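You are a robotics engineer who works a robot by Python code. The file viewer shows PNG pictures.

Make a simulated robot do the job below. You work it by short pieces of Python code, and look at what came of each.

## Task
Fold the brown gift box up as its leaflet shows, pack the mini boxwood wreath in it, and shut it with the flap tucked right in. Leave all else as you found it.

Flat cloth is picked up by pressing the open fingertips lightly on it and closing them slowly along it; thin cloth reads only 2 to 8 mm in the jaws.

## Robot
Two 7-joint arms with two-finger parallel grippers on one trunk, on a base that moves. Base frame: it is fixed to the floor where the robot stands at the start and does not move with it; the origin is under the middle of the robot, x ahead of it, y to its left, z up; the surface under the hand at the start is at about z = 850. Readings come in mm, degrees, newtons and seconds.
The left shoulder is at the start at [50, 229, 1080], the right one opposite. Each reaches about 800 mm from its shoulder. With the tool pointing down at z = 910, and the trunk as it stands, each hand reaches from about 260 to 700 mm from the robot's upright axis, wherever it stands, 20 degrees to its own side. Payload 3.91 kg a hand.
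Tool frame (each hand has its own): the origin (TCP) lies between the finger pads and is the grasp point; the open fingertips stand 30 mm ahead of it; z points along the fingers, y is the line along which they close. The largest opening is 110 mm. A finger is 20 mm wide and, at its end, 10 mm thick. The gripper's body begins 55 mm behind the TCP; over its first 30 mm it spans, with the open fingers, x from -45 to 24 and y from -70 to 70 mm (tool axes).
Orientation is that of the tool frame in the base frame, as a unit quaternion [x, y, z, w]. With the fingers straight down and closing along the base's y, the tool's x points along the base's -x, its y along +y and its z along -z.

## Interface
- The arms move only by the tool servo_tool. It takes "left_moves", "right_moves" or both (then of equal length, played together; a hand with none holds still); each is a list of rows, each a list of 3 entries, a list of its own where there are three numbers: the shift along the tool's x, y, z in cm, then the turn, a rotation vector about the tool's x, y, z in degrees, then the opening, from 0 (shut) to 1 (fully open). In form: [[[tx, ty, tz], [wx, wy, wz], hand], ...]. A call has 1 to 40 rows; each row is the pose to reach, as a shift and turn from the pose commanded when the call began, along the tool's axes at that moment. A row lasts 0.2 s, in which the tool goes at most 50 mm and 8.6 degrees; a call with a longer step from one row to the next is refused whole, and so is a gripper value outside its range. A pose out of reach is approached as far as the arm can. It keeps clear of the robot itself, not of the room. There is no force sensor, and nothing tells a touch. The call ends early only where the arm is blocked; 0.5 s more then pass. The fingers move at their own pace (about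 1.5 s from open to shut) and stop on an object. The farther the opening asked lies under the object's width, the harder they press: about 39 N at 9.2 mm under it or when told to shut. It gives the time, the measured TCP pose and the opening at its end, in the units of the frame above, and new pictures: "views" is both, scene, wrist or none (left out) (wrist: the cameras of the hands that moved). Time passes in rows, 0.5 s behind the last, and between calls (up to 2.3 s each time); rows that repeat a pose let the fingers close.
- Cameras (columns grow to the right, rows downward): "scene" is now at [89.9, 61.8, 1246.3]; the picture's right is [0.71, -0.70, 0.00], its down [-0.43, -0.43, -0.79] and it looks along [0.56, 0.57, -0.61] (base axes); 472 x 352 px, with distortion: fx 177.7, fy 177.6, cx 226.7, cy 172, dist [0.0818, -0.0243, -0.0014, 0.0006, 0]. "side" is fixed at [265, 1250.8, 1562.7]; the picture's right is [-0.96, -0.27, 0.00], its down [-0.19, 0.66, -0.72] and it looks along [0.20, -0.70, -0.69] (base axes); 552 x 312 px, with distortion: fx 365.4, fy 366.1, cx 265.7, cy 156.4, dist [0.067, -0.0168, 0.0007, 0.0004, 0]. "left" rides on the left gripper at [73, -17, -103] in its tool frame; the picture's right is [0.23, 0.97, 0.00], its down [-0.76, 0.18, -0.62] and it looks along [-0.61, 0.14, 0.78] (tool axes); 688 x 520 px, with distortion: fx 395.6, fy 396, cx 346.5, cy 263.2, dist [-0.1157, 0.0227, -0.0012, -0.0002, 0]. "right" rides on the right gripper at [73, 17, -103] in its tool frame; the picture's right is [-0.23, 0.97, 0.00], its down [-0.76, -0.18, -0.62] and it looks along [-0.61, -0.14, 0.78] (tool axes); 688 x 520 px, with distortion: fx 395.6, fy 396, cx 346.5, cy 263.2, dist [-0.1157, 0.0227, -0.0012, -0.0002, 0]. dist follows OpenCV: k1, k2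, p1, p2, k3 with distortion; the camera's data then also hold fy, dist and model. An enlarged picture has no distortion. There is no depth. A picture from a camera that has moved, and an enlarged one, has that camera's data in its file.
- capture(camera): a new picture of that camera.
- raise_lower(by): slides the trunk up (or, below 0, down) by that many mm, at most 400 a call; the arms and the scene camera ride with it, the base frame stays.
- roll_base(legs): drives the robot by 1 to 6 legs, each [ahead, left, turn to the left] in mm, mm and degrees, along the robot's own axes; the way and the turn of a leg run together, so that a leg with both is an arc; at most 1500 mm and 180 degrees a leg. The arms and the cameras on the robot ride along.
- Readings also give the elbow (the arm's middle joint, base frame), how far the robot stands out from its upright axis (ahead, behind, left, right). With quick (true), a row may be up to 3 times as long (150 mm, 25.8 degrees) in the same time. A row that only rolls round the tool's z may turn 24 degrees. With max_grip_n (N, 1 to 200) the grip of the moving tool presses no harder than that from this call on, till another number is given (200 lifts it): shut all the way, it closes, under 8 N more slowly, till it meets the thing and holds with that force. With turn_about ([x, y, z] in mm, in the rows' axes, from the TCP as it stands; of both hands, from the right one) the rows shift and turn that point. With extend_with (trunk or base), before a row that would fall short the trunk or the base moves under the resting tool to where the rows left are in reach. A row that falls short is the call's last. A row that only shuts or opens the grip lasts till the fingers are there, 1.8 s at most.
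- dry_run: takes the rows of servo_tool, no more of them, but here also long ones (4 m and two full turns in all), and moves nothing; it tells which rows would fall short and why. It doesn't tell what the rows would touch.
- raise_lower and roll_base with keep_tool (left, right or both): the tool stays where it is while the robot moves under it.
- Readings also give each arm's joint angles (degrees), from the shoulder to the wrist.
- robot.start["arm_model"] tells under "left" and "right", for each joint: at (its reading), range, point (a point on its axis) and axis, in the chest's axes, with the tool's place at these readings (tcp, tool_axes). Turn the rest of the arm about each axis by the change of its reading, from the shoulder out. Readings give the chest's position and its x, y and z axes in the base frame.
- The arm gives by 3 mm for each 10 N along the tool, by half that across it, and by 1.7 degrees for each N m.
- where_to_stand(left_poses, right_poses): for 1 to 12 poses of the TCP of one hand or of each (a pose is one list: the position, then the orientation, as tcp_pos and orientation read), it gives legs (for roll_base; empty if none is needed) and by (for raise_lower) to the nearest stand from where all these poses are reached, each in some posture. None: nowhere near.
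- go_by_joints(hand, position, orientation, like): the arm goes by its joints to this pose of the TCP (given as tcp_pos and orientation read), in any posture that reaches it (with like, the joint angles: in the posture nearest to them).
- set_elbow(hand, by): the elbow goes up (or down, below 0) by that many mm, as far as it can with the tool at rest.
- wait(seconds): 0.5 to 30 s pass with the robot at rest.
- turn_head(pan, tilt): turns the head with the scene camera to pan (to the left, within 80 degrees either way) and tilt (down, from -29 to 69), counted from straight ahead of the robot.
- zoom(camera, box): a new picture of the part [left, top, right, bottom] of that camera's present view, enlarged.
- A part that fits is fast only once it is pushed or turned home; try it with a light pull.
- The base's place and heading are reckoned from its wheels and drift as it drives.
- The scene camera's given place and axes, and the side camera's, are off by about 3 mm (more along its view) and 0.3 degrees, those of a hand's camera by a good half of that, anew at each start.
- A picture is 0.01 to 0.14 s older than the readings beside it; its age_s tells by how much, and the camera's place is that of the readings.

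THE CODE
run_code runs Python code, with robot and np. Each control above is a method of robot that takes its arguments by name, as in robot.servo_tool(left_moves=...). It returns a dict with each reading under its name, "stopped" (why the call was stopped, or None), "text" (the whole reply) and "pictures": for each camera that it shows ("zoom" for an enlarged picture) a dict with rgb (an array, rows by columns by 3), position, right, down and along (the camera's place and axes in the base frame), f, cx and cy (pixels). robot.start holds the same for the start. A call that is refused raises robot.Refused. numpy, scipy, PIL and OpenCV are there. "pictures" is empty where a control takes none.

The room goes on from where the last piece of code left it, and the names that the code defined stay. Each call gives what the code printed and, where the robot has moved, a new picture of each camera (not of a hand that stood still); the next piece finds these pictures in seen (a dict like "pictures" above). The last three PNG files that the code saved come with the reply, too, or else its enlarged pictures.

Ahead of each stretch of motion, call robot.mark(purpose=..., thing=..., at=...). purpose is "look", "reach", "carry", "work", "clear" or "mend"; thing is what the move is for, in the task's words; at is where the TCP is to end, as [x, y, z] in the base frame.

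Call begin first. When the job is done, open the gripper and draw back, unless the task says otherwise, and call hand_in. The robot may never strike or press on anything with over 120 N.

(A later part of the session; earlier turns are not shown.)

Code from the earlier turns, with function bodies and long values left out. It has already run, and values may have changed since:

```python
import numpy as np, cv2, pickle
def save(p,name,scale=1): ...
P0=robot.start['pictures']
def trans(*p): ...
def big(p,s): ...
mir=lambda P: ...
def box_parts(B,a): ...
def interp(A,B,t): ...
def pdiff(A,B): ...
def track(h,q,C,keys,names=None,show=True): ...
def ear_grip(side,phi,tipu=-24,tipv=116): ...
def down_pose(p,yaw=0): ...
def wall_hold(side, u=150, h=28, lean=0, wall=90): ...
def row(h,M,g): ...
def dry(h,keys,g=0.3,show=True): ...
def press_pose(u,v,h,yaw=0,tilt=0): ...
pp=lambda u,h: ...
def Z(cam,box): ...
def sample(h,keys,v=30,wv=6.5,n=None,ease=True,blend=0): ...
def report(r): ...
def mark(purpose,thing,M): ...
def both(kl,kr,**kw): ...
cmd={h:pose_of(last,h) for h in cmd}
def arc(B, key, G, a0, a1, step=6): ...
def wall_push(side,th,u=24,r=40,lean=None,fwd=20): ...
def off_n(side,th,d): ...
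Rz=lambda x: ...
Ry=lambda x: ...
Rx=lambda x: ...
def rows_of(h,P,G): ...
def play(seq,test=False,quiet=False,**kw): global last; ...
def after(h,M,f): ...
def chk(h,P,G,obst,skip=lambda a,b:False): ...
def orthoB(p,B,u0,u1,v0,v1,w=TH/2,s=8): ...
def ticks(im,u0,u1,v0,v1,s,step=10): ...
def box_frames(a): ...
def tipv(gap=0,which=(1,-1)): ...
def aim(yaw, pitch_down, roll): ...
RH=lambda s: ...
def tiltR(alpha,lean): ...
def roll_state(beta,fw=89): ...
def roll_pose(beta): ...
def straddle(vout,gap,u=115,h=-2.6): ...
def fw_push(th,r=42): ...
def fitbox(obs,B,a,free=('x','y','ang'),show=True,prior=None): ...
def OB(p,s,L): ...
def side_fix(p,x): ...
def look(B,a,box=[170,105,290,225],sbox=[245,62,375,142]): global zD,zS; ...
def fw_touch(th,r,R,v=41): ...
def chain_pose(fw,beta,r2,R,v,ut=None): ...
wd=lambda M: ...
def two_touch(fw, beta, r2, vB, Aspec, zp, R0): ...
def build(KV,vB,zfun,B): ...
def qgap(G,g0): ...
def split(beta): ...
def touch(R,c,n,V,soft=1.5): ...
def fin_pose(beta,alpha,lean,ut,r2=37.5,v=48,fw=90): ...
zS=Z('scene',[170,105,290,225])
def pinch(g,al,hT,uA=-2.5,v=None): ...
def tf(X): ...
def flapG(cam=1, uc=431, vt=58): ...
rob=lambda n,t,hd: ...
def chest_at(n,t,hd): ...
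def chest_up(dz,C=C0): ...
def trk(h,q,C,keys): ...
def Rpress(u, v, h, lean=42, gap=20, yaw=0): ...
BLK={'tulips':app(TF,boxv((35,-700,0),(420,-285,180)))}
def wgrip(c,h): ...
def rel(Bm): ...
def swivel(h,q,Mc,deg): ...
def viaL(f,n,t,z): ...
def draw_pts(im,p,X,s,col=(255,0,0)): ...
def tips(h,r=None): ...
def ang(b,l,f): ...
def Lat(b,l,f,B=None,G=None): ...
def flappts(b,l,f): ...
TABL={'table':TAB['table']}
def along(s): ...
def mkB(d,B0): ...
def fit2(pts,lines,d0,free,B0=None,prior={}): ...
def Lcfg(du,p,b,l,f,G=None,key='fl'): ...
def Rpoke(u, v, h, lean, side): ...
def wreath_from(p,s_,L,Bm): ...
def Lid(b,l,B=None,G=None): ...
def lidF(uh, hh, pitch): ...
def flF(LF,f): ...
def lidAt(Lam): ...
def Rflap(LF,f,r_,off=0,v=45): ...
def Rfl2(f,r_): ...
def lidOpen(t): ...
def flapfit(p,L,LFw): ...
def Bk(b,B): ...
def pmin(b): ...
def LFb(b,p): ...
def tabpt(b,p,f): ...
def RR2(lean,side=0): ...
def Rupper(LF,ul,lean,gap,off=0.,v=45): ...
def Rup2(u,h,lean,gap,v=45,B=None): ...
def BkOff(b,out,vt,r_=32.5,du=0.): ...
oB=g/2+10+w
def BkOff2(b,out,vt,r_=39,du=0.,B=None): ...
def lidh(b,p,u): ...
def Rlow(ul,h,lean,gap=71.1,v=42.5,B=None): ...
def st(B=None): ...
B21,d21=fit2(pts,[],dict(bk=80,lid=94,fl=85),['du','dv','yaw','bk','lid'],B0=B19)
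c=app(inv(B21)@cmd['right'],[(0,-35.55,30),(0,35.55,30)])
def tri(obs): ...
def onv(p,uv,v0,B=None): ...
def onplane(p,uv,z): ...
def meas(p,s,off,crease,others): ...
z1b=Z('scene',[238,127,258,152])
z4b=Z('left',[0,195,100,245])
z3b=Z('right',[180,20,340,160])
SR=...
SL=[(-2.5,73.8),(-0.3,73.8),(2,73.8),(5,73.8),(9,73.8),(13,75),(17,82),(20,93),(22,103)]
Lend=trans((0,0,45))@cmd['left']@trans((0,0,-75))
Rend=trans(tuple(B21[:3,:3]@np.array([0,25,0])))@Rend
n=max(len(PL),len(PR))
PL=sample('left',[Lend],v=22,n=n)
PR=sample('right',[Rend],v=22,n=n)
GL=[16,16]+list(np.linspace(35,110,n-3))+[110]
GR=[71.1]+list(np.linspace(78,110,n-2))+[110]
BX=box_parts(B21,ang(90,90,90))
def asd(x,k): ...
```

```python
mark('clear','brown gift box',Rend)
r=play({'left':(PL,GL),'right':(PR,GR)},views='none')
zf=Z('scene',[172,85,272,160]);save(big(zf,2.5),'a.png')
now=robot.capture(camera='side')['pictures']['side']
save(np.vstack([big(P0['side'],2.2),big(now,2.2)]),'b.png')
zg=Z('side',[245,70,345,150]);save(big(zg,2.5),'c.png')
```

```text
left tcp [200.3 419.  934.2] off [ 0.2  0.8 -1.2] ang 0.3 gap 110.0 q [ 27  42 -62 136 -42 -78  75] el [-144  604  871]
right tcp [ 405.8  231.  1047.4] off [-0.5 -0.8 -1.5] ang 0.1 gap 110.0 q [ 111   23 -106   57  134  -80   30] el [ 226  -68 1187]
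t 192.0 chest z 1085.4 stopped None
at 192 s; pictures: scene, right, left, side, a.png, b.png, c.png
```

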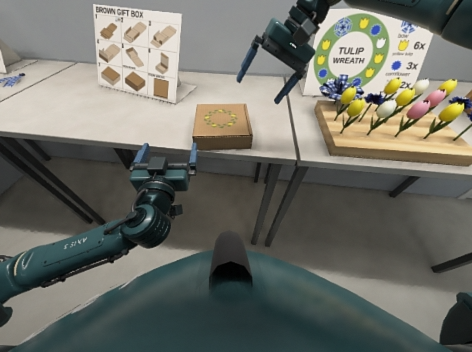

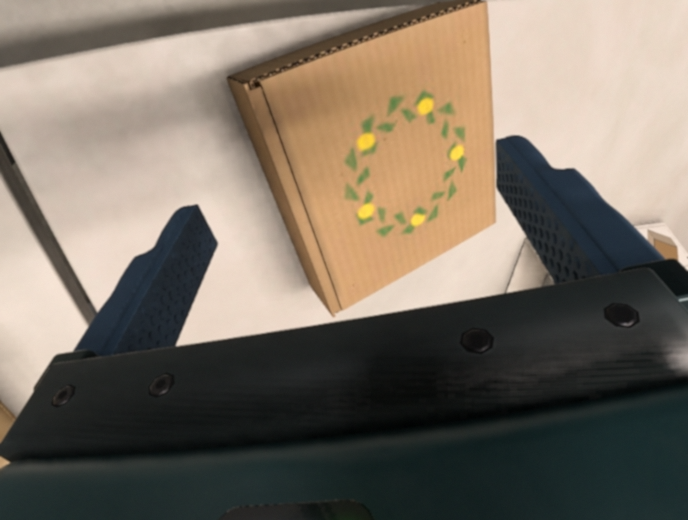

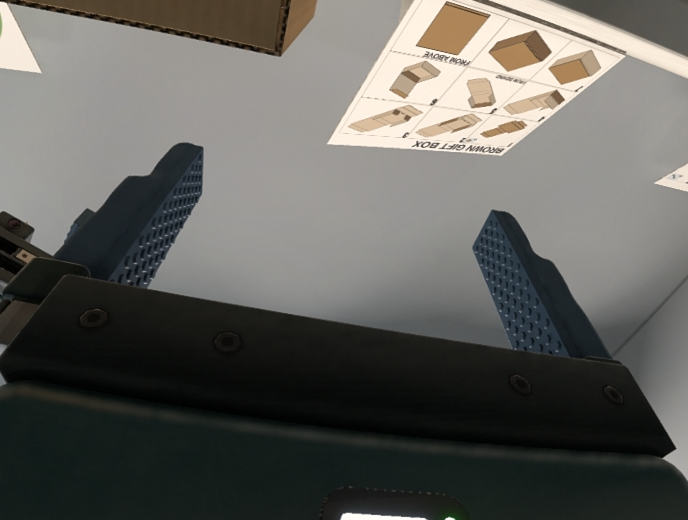

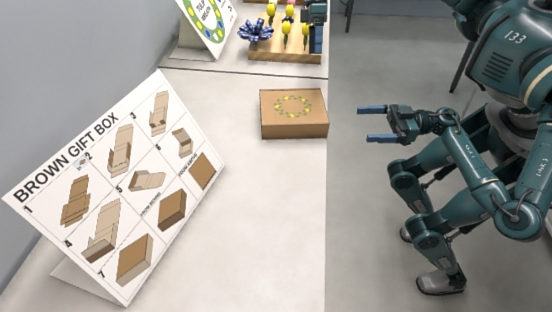

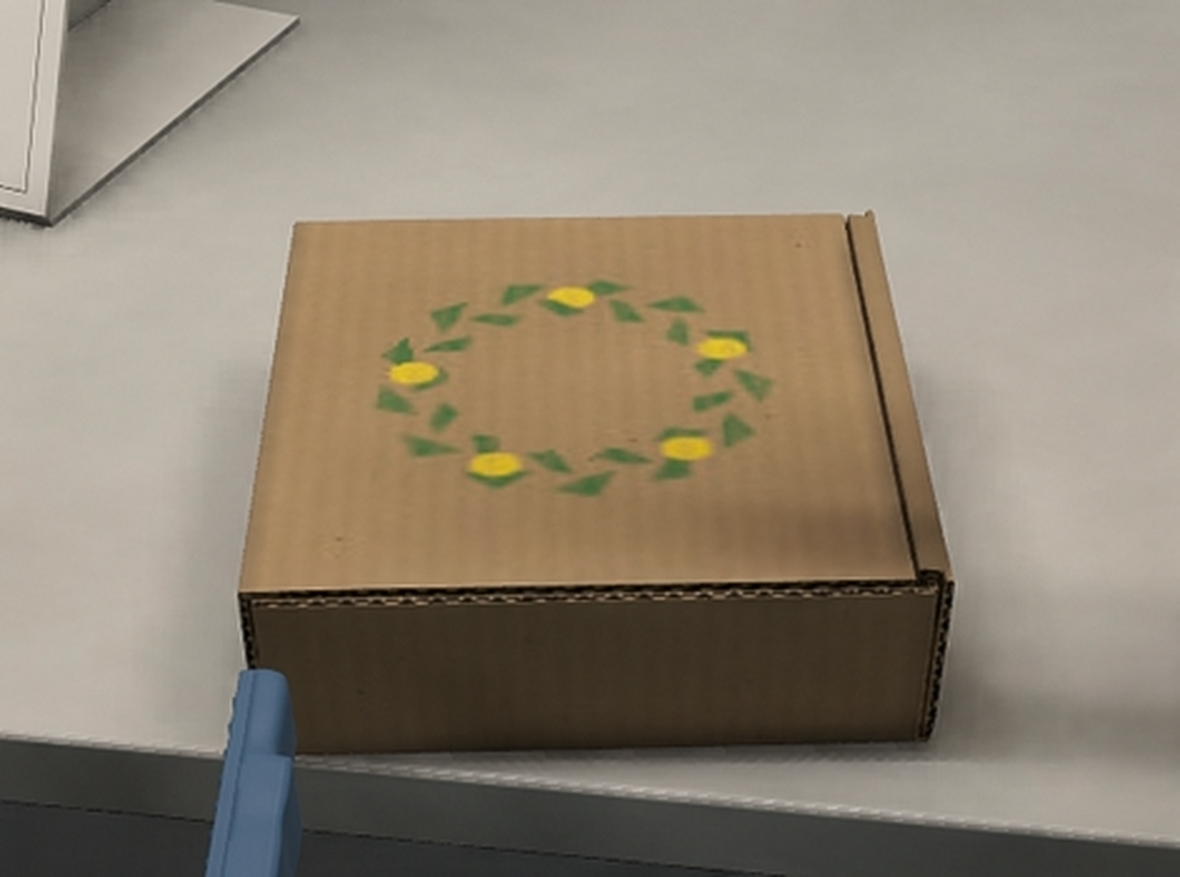

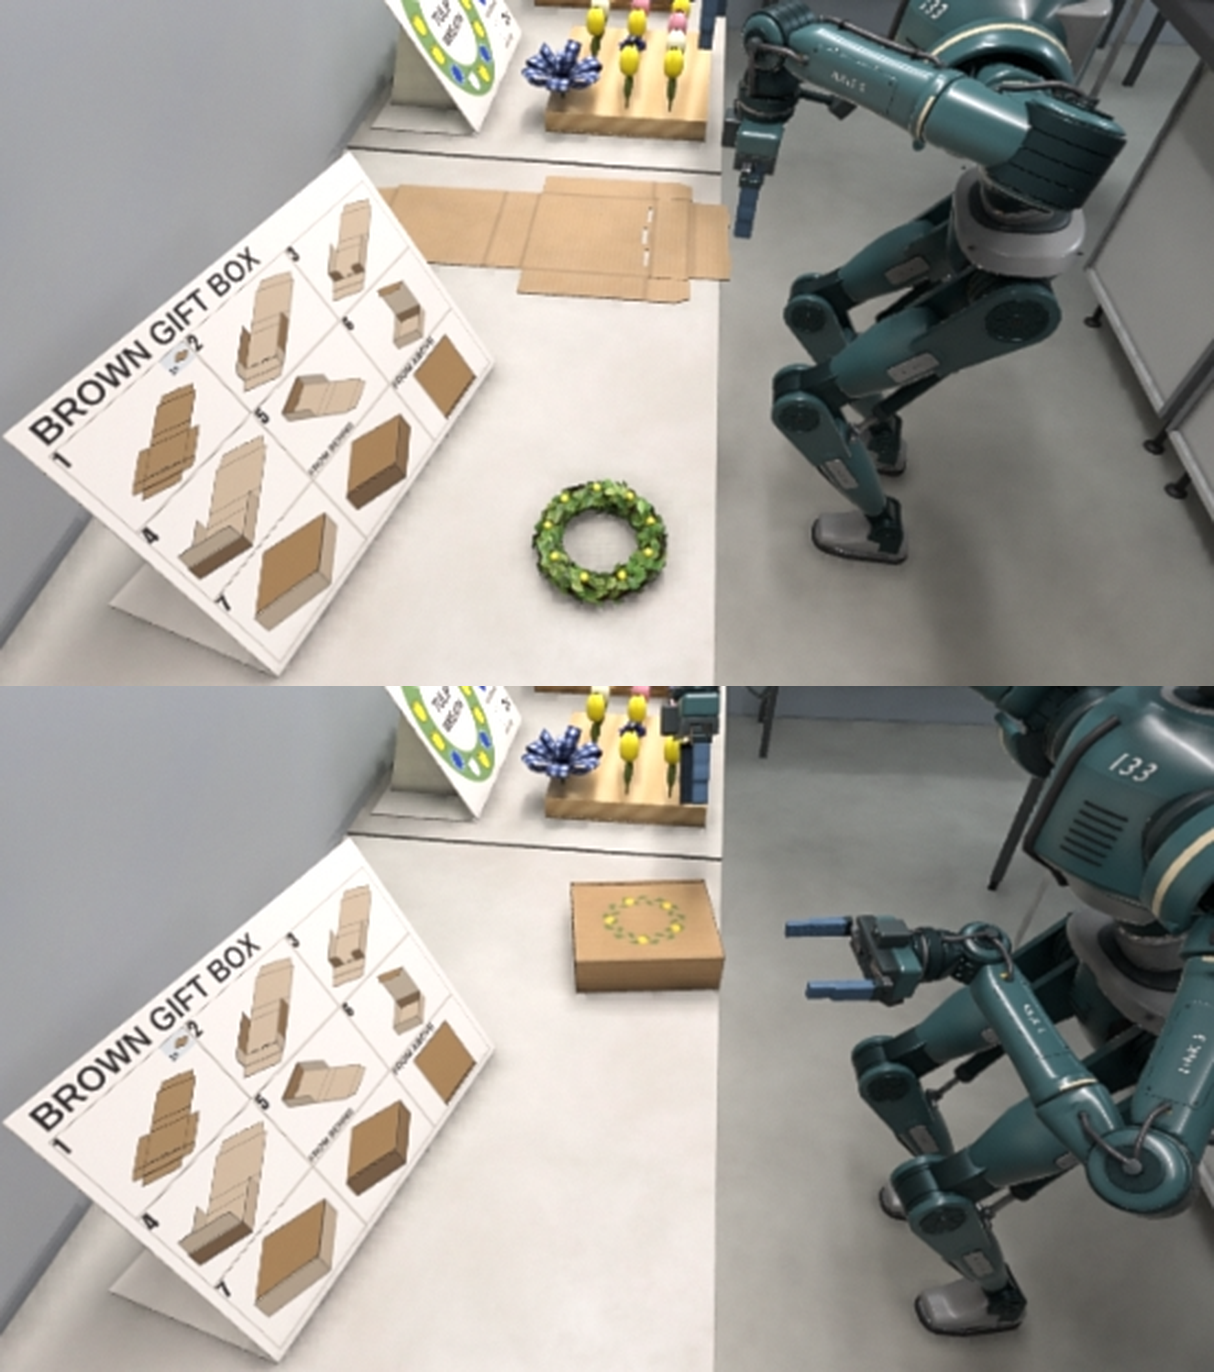

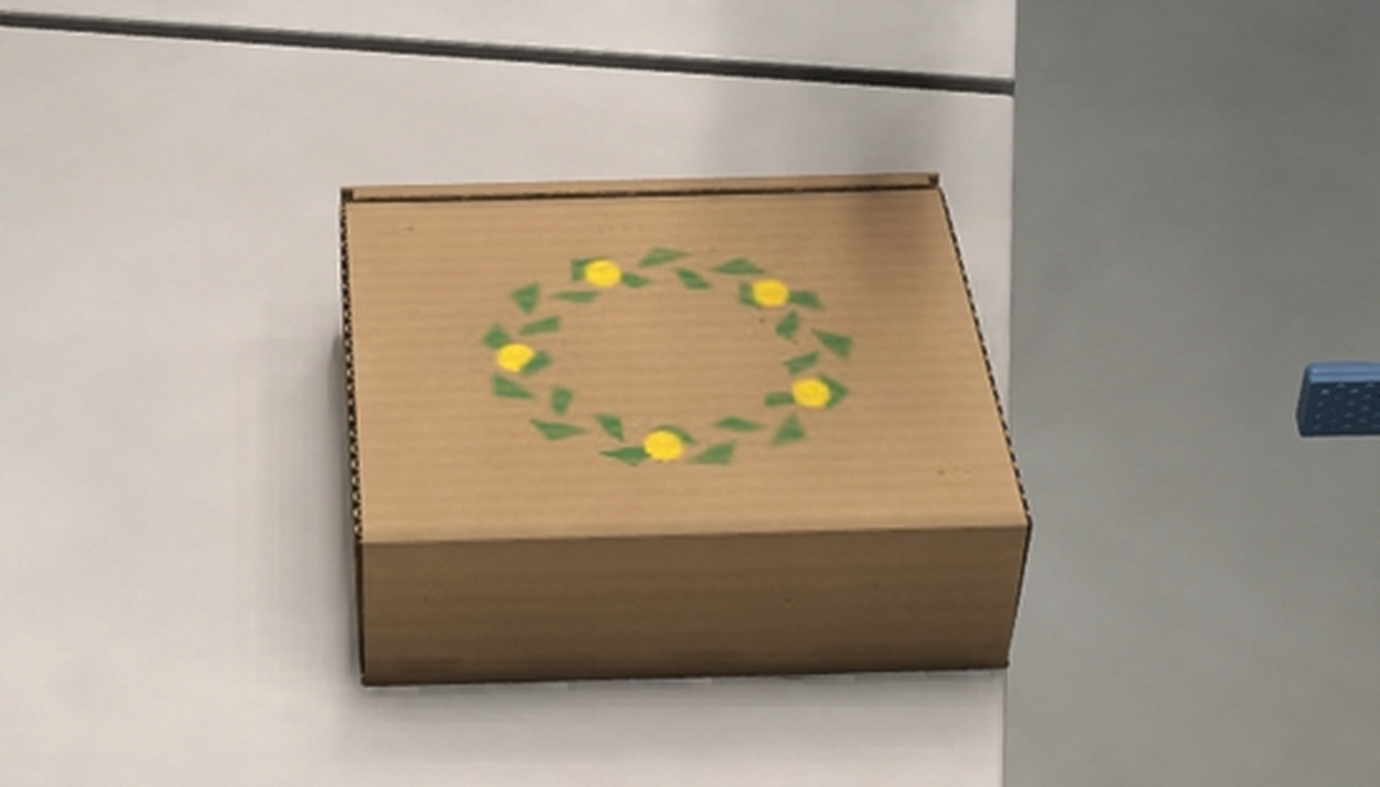

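Request:
hand_in()

```text
Handed in.
```

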